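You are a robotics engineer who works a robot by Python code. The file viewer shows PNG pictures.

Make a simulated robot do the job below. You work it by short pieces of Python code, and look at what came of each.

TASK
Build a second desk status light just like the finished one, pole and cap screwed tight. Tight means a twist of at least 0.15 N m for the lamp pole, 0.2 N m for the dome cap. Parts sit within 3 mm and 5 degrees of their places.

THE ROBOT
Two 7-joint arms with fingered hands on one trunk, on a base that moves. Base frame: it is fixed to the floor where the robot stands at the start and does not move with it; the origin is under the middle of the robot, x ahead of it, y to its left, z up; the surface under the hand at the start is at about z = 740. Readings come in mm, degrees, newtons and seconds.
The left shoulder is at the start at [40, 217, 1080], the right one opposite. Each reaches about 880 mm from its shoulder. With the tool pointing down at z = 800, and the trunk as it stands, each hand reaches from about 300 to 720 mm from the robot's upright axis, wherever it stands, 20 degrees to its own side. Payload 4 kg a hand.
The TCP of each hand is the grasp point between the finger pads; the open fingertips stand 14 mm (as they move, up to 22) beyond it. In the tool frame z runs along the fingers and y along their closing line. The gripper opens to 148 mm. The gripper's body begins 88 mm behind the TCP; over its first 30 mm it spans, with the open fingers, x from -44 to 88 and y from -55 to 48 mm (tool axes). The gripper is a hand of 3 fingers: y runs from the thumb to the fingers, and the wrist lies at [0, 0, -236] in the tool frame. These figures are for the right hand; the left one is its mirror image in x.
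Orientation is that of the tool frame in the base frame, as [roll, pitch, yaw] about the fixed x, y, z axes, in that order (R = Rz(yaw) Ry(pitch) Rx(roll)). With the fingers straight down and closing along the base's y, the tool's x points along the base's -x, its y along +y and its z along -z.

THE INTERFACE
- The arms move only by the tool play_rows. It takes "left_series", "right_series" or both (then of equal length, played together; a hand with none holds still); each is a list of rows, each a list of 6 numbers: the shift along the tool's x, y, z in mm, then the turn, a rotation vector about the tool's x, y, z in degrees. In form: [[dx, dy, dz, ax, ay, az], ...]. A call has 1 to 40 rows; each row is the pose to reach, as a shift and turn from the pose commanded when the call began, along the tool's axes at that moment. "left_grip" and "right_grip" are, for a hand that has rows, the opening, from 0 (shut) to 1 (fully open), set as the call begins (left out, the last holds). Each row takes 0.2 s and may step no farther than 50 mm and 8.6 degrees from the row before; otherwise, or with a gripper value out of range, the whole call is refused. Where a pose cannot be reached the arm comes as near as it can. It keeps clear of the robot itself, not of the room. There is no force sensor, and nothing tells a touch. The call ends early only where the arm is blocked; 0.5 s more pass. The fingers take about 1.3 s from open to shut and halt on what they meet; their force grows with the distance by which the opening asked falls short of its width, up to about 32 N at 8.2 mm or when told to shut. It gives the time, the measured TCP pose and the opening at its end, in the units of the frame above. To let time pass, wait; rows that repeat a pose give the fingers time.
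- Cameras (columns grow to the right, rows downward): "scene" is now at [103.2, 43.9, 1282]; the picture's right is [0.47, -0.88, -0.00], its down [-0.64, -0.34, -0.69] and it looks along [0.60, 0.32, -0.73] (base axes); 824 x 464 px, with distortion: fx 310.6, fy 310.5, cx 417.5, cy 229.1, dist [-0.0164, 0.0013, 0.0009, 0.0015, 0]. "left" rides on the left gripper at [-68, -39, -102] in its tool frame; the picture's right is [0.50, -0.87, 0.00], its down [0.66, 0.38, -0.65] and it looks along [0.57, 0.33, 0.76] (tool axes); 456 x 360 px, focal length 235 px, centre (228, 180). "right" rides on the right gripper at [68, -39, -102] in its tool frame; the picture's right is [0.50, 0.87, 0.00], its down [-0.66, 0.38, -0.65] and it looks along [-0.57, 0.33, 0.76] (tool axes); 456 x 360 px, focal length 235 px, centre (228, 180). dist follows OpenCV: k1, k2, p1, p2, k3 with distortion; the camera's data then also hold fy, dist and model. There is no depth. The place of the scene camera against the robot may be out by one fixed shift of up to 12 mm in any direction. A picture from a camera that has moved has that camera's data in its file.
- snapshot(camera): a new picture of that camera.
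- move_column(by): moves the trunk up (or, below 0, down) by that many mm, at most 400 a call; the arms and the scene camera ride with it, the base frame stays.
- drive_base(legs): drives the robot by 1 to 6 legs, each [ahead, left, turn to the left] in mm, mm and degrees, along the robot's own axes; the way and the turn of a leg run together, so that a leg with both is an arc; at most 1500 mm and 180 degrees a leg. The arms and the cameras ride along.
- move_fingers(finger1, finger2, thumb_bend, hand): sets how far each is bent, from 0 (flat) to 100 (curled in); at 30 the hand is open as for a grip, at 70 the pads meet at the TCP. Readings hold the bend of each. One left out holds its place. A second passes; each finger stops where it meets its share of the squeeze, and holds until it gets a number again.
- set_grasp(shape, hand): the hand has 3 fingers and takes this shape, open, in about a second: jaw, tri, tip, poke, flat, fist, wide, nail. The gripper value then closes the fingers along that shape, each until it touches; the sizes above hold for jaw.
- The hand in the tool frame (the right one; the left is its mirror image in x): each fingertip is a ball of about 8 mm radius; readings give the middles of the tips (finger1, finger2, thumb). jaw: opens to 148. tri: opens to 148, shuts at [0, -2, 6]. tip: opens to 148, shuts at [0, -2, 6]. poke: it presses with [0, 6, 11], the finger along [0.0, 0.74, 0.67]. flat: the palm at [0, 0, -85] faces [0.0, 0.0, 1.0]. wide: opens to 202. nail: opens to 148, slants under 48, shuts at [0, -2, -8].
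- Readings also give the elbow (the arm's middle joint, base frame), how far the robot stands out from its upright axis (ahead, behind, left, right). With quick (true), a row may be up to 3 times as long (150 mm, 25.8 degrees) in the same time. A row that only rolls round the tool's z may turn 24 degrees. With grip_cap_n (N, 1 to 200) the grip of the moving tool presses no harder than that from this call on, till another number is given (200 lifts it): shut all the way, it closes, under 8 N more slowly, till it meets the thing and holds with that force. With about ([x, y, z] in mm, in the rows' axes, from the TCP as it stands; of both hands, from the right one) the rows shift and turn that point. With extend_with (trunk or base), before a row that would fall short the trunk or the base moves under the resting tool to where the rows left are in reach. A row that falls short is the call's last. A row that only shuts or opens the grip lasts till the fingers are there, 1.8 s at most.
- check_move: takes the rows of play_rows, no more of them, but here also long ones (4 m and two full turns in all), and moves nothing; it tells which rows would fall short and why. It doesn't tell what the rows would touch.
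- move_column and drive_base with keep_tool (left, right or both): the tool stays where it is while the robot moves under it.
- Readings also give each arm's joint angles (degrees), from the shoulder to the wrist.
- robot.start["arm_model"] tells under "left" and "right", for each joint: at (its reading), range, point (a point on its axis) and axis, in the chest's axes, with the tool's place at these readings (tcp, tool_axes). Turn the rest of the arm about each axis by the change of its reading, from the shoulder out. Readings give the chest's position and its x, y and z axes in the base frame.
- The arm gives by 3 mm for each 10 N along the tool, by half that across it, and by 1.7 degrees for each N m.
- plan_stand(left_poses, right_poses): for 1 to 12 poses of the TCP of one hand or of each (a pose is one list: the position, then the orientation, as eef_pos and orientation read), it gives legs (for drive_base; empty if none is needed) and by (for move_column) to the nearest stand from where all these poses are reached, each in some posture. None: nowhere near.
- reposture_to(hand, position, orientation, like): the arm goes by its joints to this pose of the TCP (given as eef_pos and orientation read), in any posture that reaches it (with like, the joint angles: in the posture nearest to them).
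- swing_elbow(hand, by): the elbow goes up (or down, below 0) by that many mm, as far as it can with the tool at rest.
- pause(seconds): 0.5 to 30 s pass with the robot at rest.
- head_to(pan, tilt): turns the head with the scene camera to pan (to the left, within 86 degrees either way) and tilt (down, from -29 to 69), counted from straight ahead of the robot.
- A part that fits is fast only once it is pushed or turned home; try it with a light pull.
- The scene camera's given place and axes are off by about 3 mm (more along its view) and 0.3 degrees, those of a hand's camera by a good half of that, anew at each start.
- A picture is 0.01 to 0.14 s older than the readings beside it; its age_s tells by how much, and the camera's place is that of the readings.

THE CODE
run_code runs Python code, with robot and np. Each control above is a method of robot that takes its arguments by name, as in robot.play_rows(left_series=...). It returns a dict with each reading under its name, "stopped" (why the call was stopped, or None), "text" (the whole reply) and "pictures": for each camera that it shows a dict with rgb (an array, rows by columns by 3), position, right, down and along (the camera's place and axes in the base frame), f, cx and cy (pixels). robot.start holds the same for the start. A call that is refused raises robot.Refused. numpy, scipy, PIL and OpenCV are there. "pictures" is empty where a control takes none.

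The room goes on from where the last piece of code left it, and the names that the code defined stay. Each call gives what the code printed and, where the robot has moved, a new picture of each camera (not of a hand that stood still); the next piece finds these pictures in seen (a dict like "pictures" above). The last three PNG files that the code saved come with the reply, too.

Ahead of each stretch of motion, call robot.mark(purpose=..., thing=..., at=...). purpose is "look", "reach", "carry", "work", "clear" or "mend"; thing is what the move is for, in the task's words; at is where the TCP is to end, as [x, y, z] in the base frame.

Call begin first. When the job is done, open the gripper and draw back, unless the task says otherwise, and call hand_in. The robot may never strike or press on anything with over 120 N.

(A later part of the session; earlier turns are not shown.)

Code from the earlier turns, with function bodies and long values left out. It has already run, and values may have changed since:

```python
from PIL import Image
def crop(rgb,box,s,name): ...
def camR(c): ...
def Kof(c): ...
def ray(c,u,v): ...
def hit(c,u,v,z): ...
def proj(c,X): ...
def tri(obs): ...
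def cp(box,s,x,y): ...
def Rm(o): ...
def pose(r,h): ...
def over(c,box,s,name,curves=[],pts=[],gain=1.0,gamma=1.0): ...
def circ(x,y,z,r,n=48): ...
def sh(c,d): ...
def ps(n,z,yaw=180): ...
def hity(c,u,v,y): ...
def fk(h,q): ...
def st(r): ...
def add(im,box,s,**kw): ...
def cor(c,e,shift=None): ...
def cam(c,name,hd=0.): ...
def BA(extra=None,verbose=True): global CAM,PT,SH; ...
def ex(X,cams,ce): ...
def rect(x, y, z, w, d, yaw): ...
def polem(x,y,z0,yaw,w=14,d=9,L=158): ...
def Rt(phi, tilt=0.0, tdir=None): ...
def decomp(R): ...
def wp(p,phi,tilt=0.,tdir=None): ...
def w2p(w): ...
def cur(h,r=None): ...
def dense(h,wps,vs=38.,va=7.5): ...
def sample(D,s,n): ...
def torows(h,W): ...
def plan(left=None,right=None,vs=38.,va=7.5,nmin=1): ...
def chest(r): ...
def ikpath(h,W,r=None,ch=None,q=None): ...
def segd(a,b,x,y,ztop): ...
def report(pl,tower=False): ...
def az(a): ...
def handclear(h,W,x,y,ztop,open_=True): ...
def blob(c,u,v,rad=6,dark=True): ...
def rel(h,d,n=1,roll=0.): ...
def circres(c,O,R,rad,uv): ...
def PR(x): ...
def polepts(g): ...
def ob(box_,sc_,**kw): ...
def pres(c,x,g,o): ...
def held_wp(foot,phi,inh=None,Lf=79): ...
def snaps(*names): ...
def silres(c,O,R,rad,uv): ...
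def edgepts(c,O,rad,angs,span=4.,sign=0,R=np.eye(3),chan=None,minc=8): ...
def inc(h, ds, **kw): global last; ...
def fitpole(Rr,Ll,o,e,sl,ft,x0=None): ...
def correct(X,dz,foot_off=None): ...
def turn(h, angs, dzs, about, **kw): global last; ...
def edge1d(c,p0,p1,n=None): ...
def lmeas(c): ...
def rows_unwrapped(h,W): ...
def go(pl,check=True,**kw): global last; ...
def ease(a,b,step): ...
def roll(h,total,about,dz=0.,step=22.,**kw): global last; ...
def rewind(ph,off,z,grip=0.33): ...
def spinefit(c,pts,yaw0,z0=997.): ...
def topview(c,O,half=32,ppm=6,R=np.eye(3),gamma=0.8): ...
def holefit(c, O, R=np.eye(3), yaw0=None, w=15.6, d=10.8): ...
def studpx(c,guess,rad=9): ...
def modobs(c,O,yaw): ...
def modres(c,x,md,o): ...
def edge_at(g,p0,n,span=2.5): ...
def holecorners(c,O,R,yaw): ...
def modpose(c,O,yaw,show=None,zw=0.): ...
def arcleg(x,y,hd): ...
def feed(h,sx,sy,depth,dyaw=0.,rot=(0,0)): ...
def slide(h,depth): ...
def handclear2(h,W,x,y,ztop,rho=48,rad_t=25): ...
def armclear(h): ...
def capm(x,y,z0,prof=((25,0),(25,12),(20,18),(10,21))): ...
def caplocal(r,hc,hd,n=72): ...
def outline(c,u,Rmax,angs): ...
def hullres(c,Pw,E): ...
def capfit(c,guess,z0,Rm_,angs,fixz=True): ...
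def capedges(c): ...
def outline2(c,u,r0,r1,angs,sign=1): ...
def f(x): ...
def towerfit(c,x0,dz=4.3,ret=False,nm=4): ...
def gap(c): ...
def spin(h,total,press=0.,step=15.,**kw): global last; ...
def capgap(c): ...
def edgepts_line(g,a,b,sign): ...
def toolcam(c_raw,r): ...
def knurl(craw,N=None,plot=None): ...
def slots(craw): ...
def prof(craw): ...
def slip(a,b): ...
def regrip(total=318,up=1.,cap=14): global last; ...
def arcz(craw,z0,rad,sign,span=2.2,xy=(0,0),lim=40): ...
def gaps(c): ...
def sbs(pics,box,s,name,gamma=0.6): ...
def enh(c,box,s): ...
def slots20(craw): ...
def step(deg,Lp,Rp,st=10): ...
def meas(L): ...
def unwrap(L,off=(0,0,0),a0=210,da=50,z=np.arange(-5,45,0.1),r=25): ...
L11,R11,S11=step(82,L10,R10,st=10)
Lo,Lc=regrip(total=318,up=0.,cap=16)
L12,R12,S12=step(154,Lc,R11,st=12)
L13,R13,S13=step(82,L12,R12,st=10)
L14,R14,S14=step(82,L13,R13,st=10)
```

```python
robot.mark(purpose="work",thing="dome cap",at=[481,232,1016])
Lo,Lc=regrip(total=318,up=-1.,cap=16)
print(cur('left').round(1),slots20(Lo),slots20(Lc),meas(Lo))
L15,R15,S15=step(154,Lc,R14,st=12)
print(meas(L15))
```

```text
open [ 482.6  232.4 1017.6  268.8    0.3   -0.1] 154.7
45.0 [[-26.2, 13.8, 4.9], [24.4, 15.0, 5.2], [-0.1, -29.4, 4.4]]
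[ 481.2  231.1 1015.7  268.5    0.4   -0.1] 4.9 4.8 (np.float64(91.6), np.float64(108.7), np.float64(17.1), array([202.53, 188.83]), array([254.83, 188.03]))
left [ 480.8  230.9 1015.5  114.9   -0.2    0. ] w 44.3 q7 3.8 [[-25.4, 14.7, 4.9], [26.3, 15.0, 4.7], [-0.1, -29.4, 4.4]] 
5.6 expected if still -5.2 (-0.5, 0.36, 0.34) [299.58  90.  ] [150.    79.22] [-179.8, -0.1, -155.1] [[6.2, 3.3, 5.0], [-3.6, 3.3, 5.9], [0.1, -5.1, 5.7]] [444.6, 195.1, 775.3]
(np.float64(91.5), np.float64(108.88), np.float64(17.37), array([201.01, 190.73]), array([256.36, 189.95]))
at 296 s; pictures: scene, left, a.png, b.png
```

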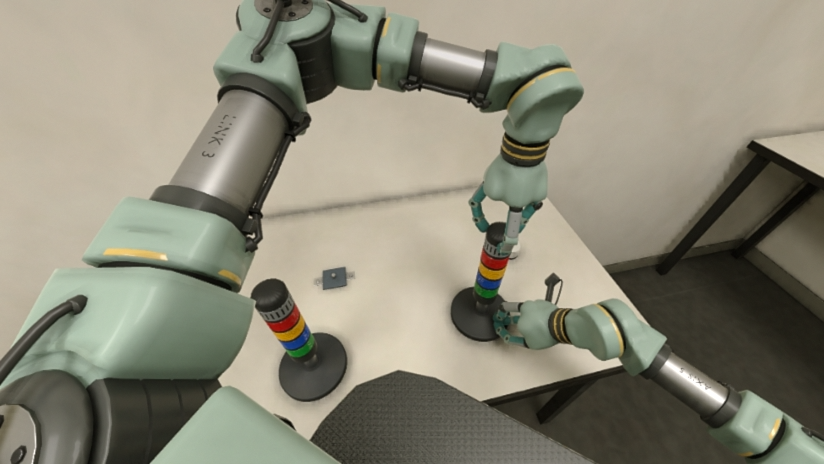

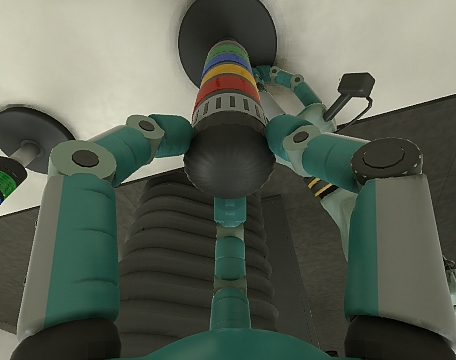

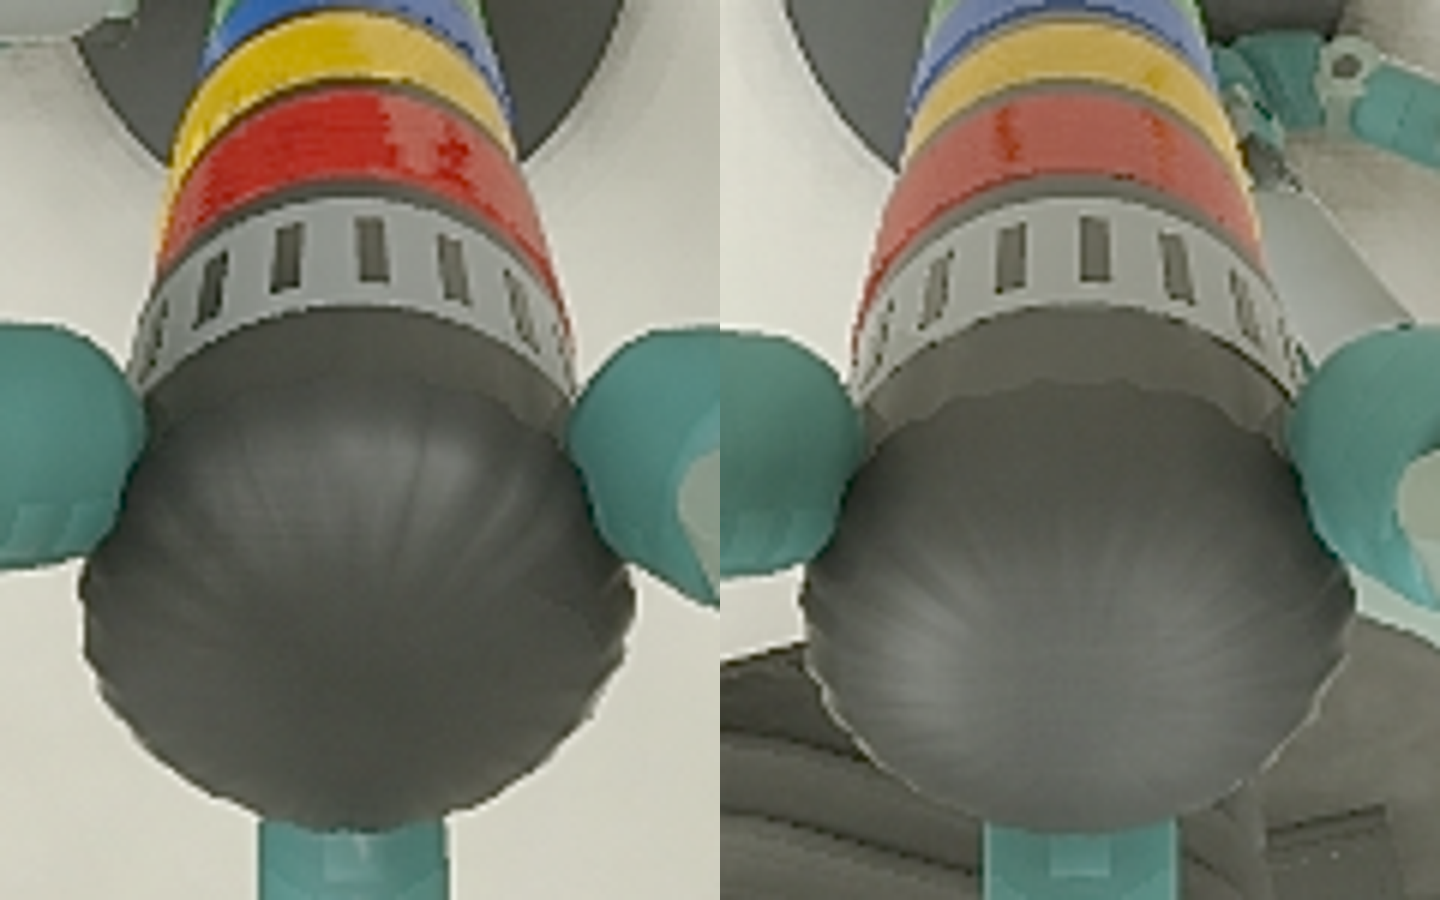

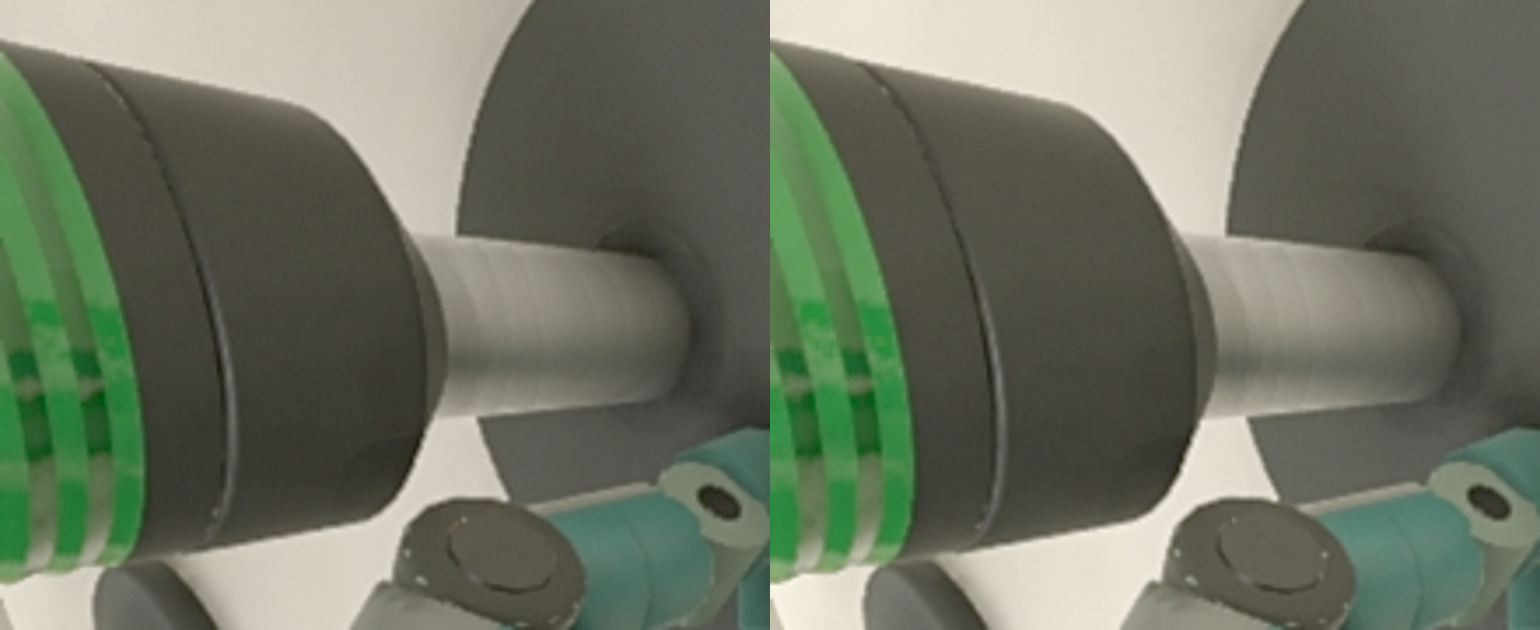

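```python
L16,R16,S16=step(27,L15,R15,st=8)
print(meas(L16))
ims=[enh(c,(0,0,310,200),2.4) for c in (R13,R14,R15,R16)]
W=Image.new('L',(ims[0].width*2,ims[0].height*2))
for i,m in enumerate(ims): W.paste(m,((i%2)*m.width,(i//2)*m.height))
W.save('c.png')
```

```text
left [ 480.6  232.5 1015.6   87.8   -0.1    0. ] w 44.3 q7 -23.1 [[-25.4, 14.7, 4.9], [24.9, 13.8, 4.8], [-0.1, -29.4, 4.4]] 
-0.5 expected if still -3.4 (0.0, 0.16, 0.16) [299.76  90.  ] [150.    79.22] [-179.9, 0.0, 177.8] [[6.2, 3.3, 5.0], [-3.6, 3.3, 5.9], [0.1, -5.1, 5.7]] [444.6, 195.1, 775.3]
(np.float64(92.06), np.float64(109.32), np.float64(17.26), array([201.41, 190.24]), array([256.56, 190.2 ]))
at 298 s; pictures: scene, left, a.png, b.png, c.png
```

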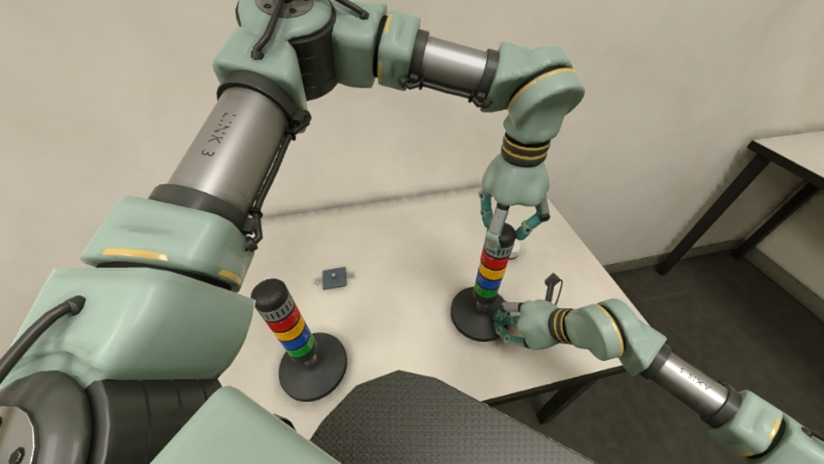

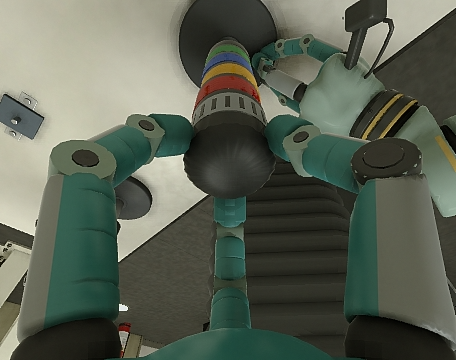

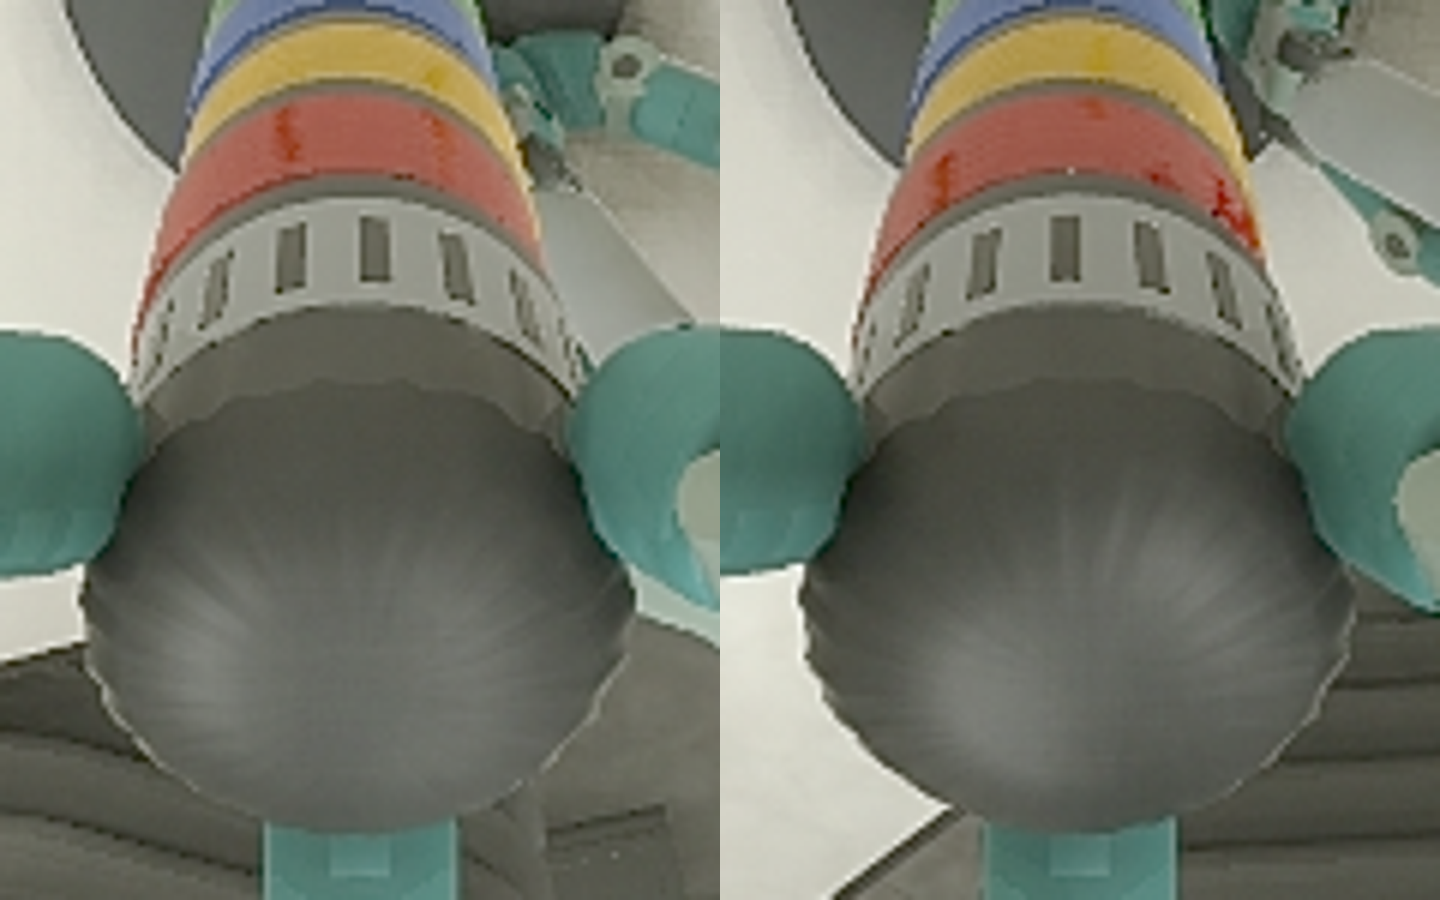

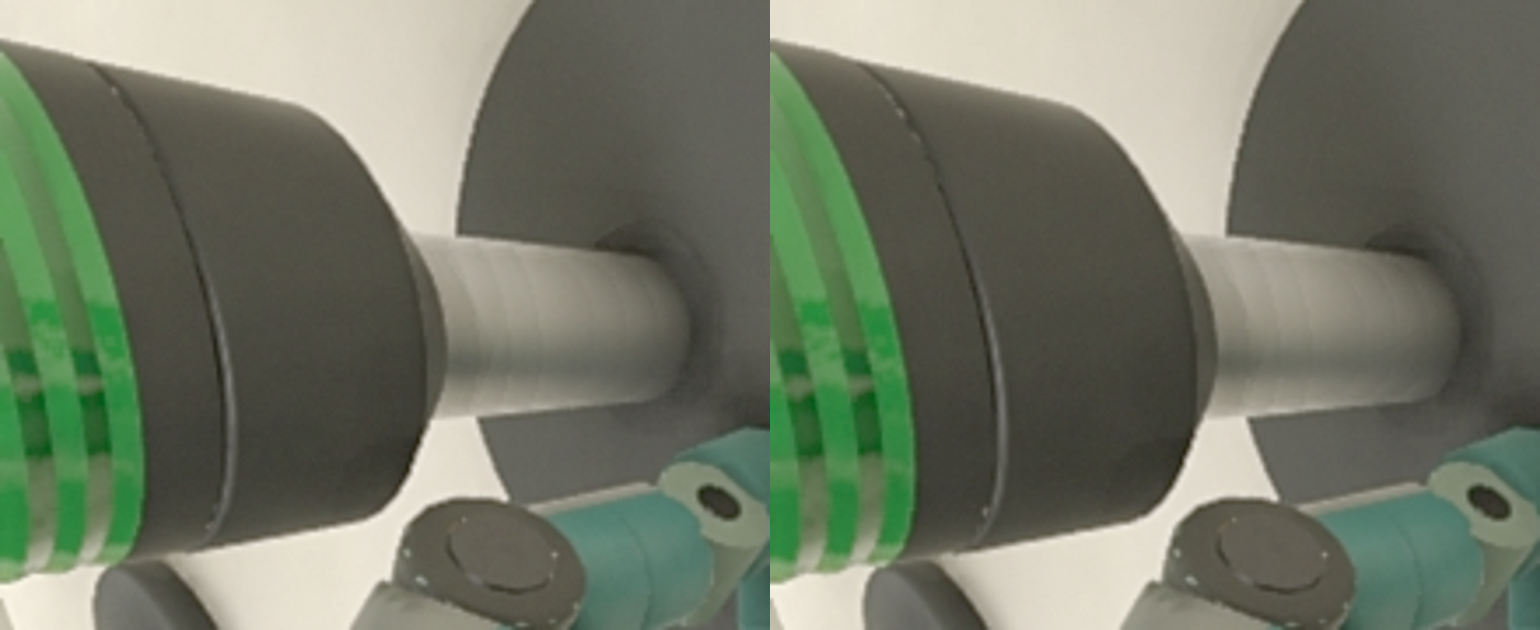

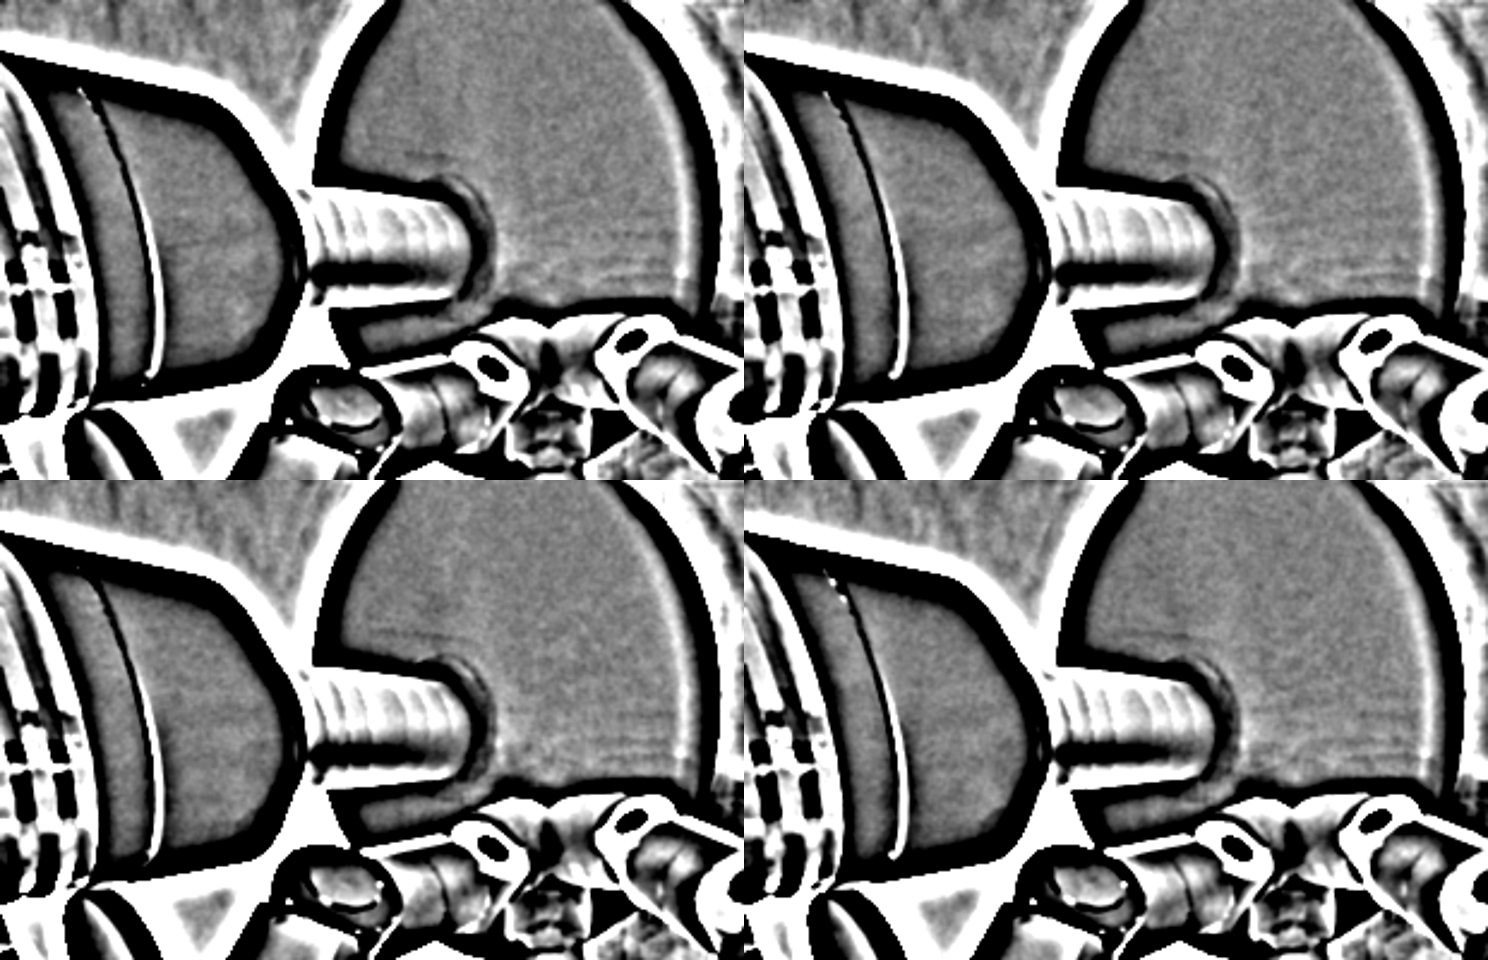

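```python
L17,R17,S17=step(38,L16,R16,st=8)
print(meas(L17))
ims=[enh(c,(0,0,310,200),2.4) for c in (R16,R17)]
W=Image.new('L',(ims[0].width*2,ims[0].height))
for i,m in enumerate(ims): W.paste(m,((i%2)*m.width,0))
W.save('c.png')
```

```text
left [ 480.8  232.7 1015.6   49.7    0.3    0.2] w 44.9 q7 -61.2 [[-25.4, 14.7, 4.9], [26.6, 13.6, 4.8], [-1.0, -28.4, 6.0]] 
6.9 expected if still -2.5 (1.0, 0.39, 0.36) [299.73  90.  ] [150.   79.2] [179.9, -0.3, 139.7] [[6.2, 3.3, 5.0], [-3.6, 3.3, 5.9], [0.1, -5.1, 5.7]] [444.6, 195.1, 775.3]
(np.float64(91.34), np.float64(109.95), np.float64(18.61), array([201.55, 190.06]), array([256.38, 189.97]))
at 300 s; pictures: scene, left, a.png, b.png, c.png
```

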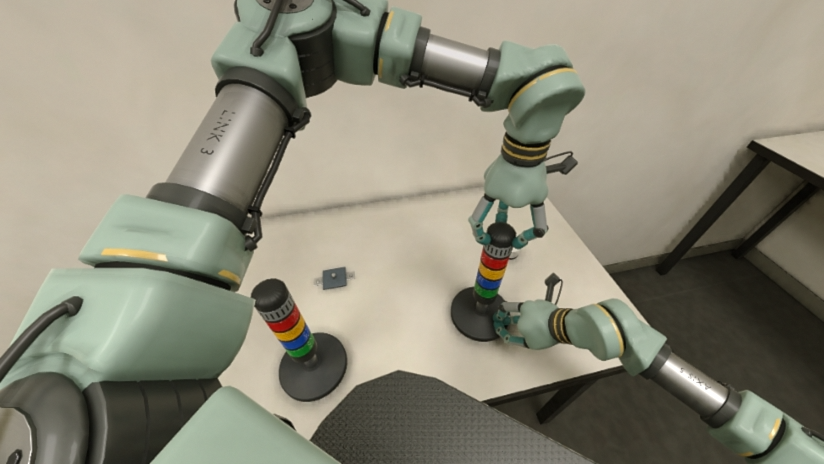

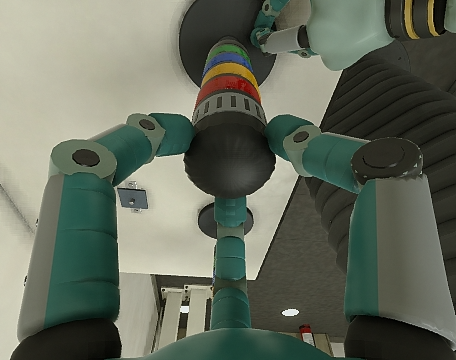

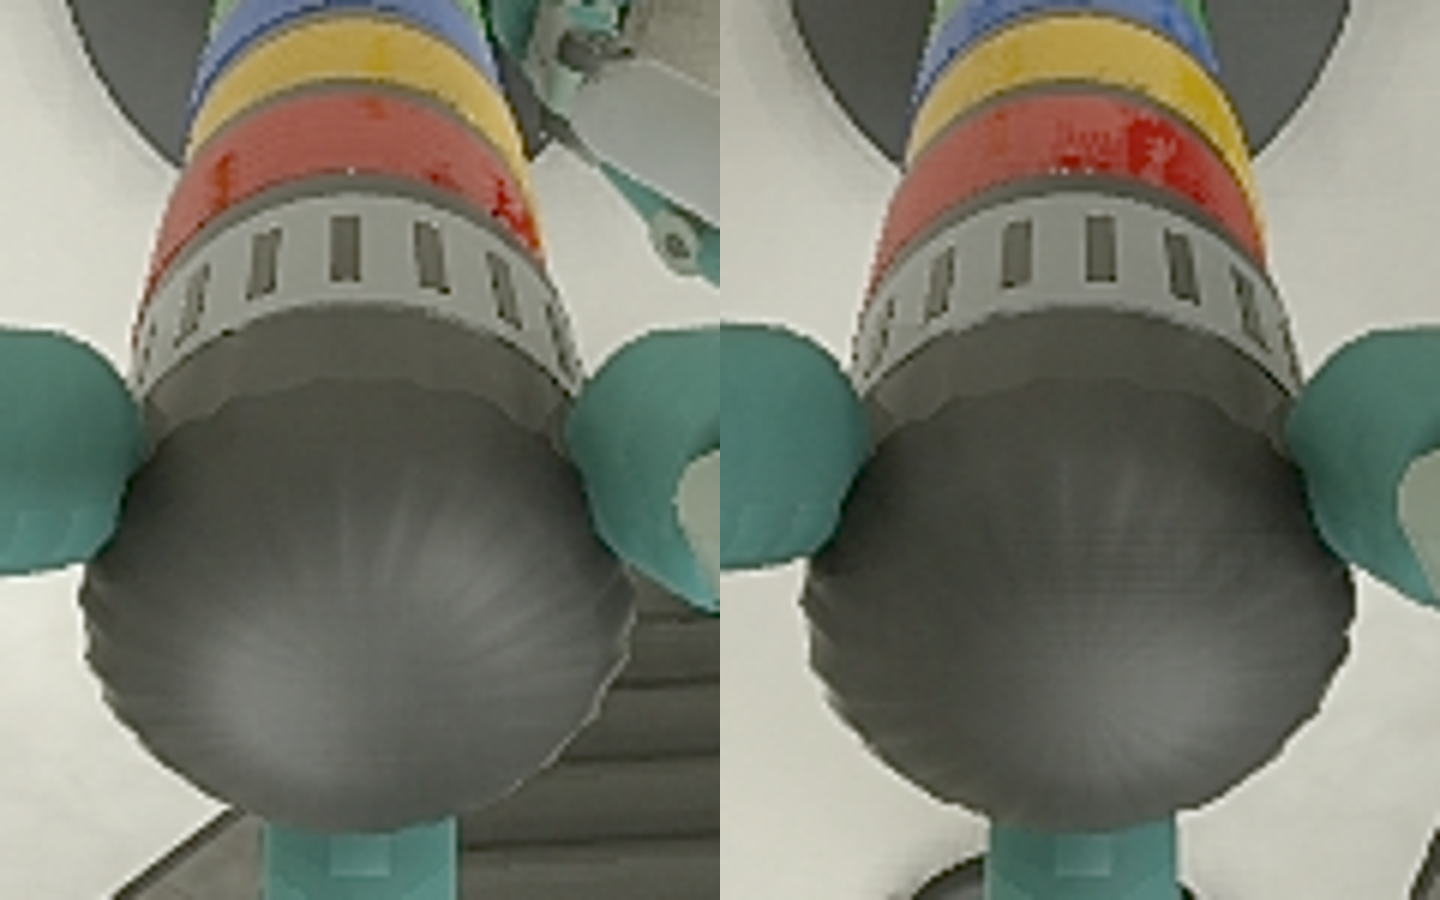

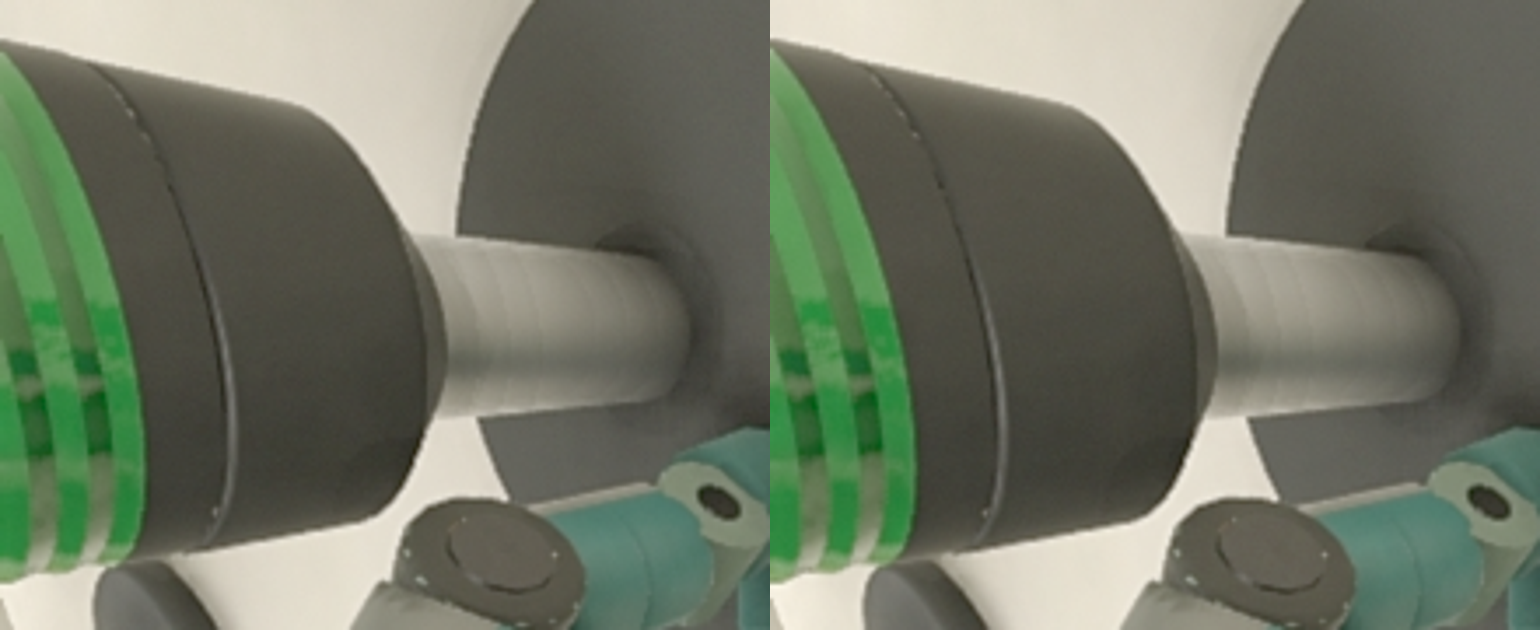

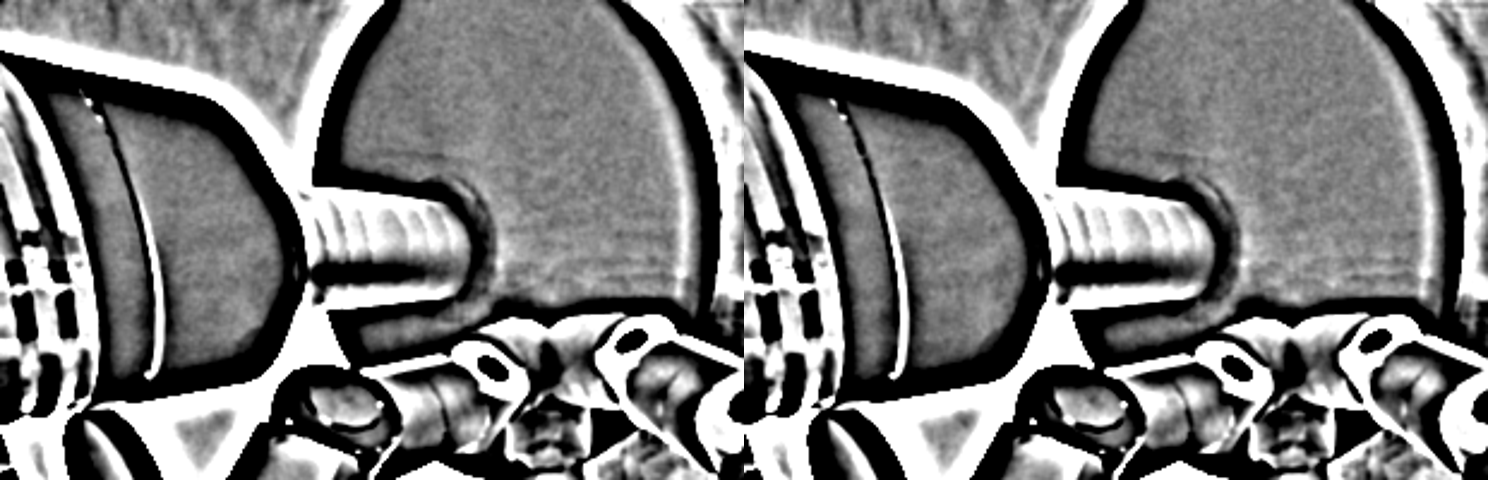

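```python
L18,R18,S18=step(8,L17,R17,st=6)
L19,R19,S19=step(32,L18,R18,st=8)
print(meas(L19))
ims=[enh(c,(0,0,310,200),2.4) for c in (R17,R19)]
W=Image.new('L',(ims[0].width*2,ims[0].height))
for i,m in enumerate(ims): W.paste(m,((i%2)*m.width,0))
W.save('c.png')
```

```text
left [ 481.   232.7 1015.7   42.1    0.4    0.1] w 44.2 q7 -69.0 [[-25.4, 14.7, 4.9], [26.6, 13.6, 4.8], [-1.0, -28.4, 6.0]] 
1.7 expected if still -1.1 (0.0, 0.87, 0.87) [299.76  90.  ] [150.    79.23] [179.8, -0.3, 132.1] [[6.2, 3.3, 5.0], [-3.6, 3.3, 5.9], [0.1, -5.1, 5.7]] [444.6, 195.1, 775.3]
left [ 481.1  231.1 1014.7   10.3    0.2    0.3] w 44.2 q7 -100.9 [[-25.3, 13.1, 5.2], [26.2, 13.2, 4.9], [-0.3, -30.7, 6.1]] 
-4.5 expected if still 5.7 (-3.5, 0.73, 0.25) [299.76  90.  ] [150.    79.24] [-179.7, -0.3, 100.3] [[6.2, 3.3, 5.0], [-3.6, 3.3, 5.9], [0.1, -5.1, 5.7]] [444.6, 195.1, 775.3]
(np.float64(91.68), np.float64(110.7), np.float64(19.03), array([201.7 , 189.88]), array([256.93, 190.67]))
at 302 s; pictures: scene, left, a.png, b.png, c.png
```

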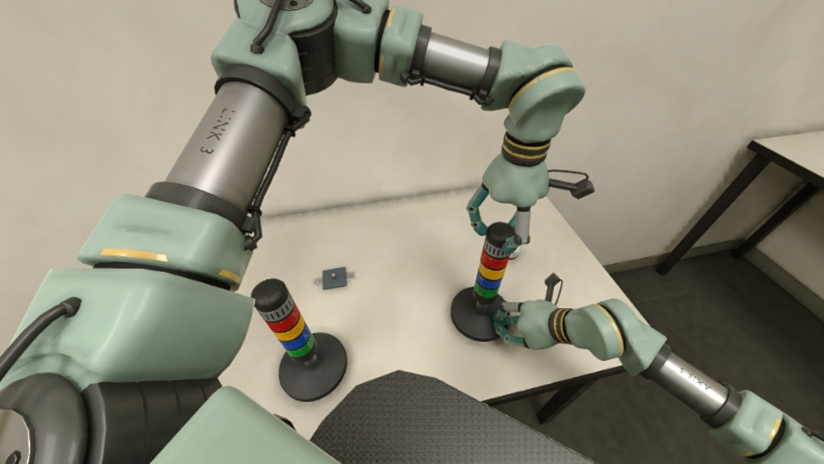

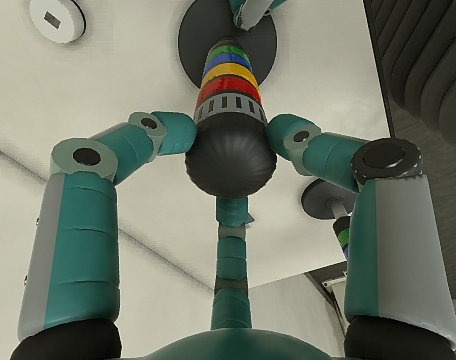

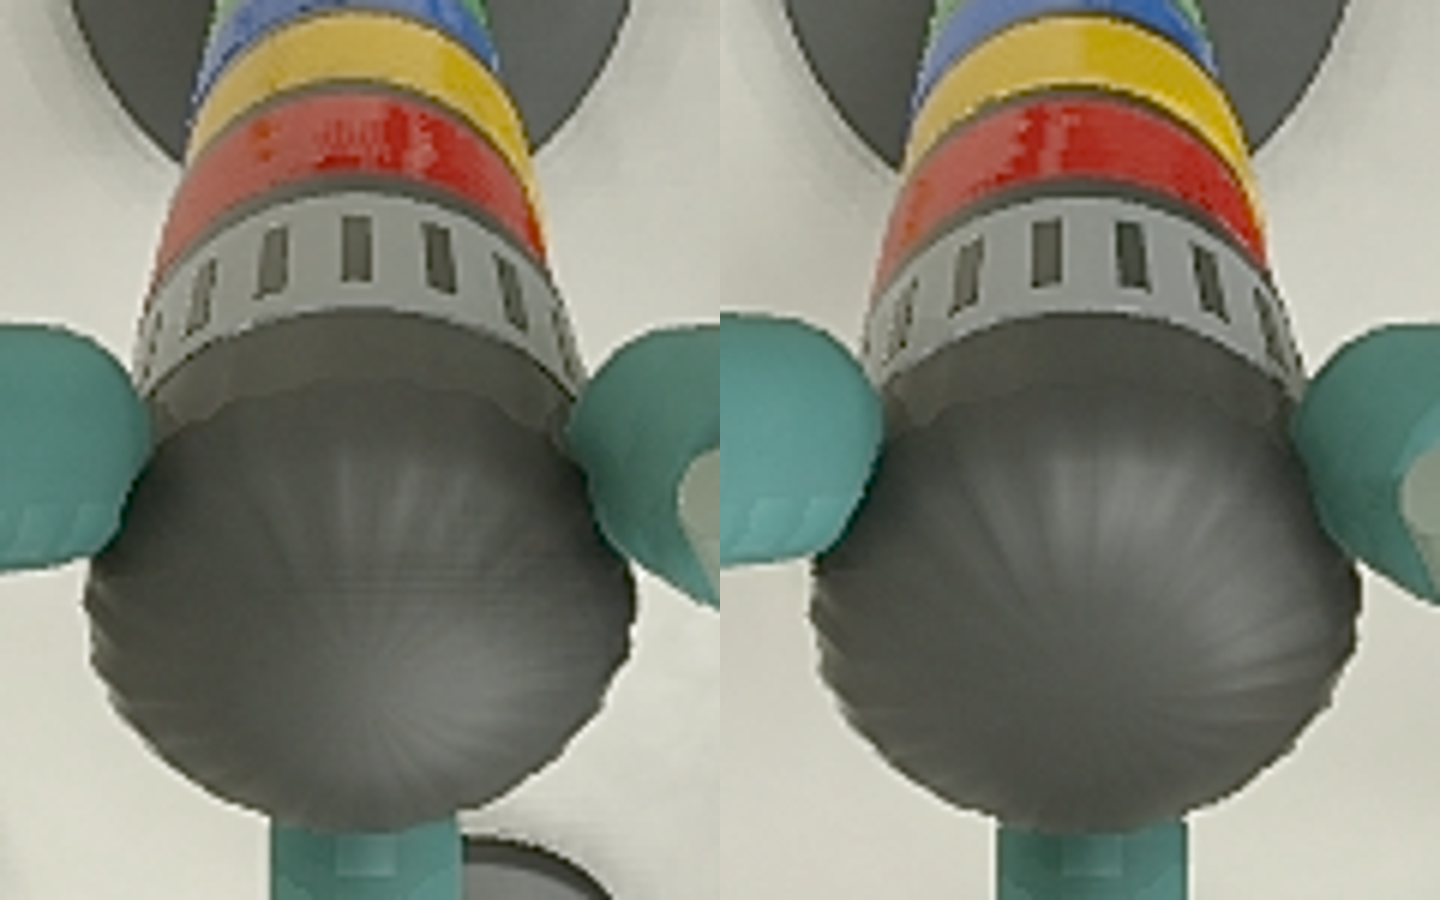

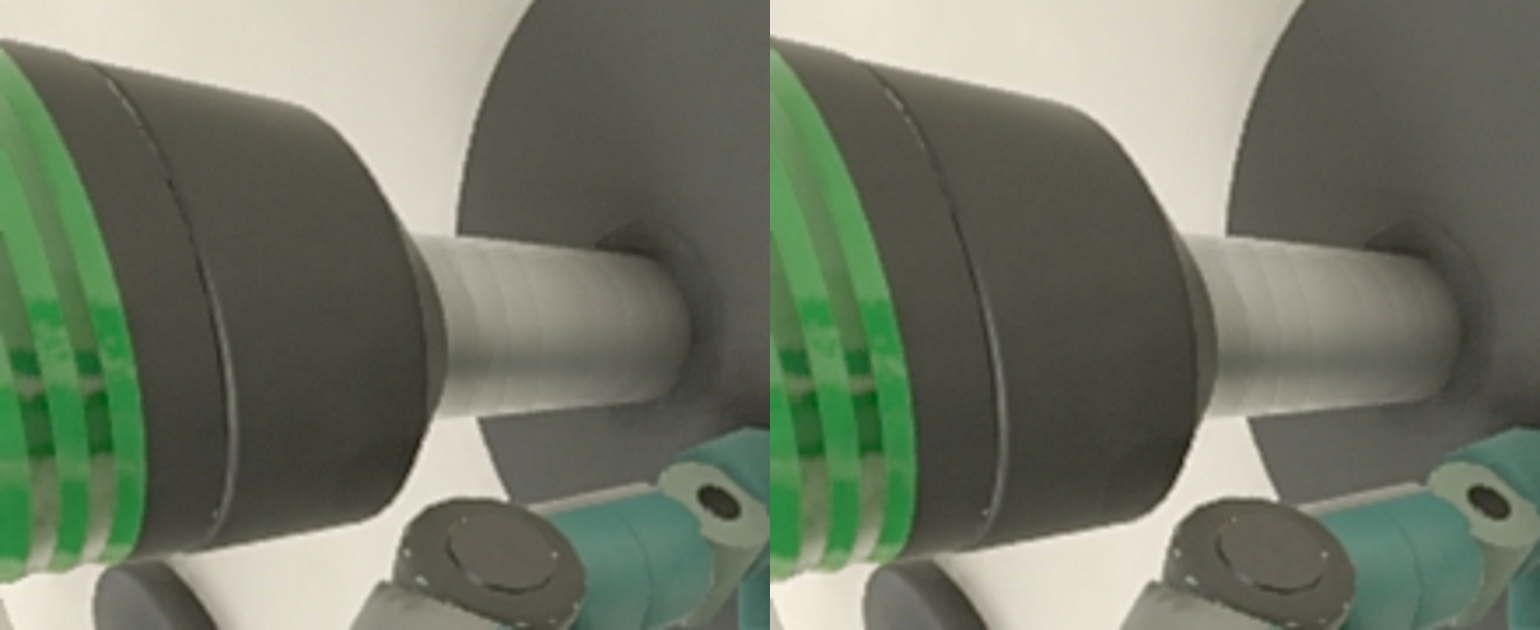

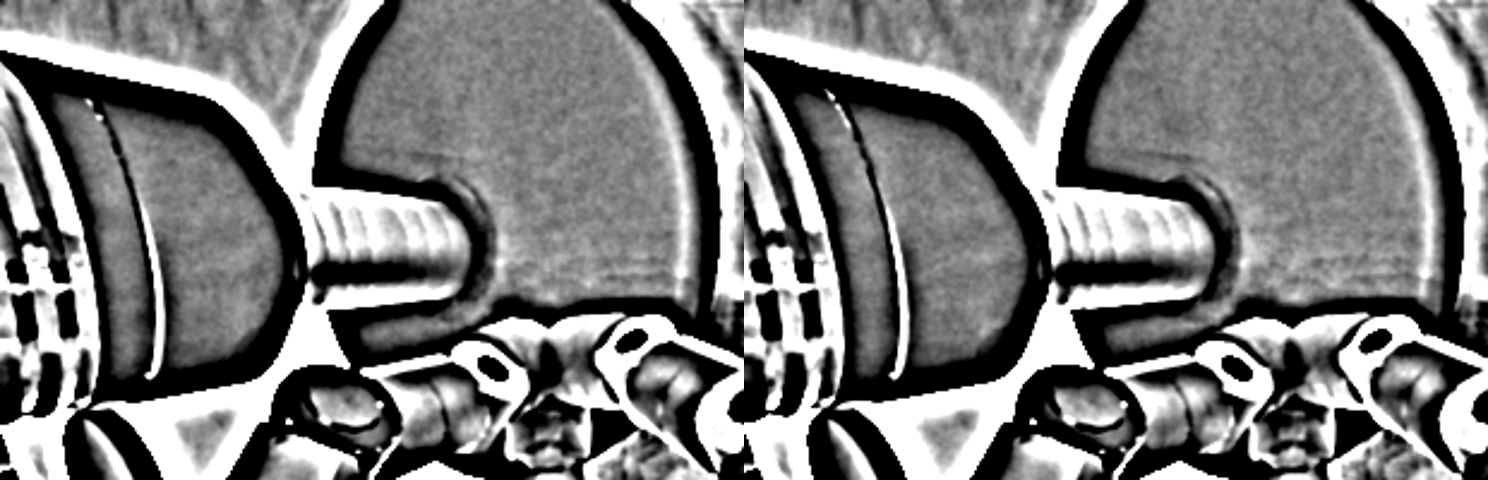

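```python
L20,R20,S20=step(32,L19,R19,st=8)
print(meas(L20))
ims=[enh(c,(0,0,310,200),2.4) for c in (R19,R20)]
W=Image.new('L',(ims[0].width*2,ims[0].height))
for i,m in enumerate(ims): W.paste(m,((i%2)*m.width,0))
W.save('c.png')
```

```text
left [ 480.7  230.7 1015.1  -21.7    0.2    0.1] w 43.9 q7 -132.5 [[-24.1, 13.8, 4.7], [26.9, 13.4, 5.2], [-0.3, -30.7, 6.1]] 
0.6 expected if still -0.5 (-5.0, 0.57, -0.11) [299.49  90.  ] [150.    79.21] [-179.8, -0.1, 68.3] [[4.4, 2.8, 4.8], [-3.6, 3.3, 5.9], [0.1, -5.1, 5.7]] [444.6, 195.0, 775.2]
(np.float64(90.86), np.float64(111.85), np.float64(21.0), array([201.53, 190.08]), array([257.58, 191.47]))
at 303 s; pictures: scene, left, a.png, b.png, c.png
```

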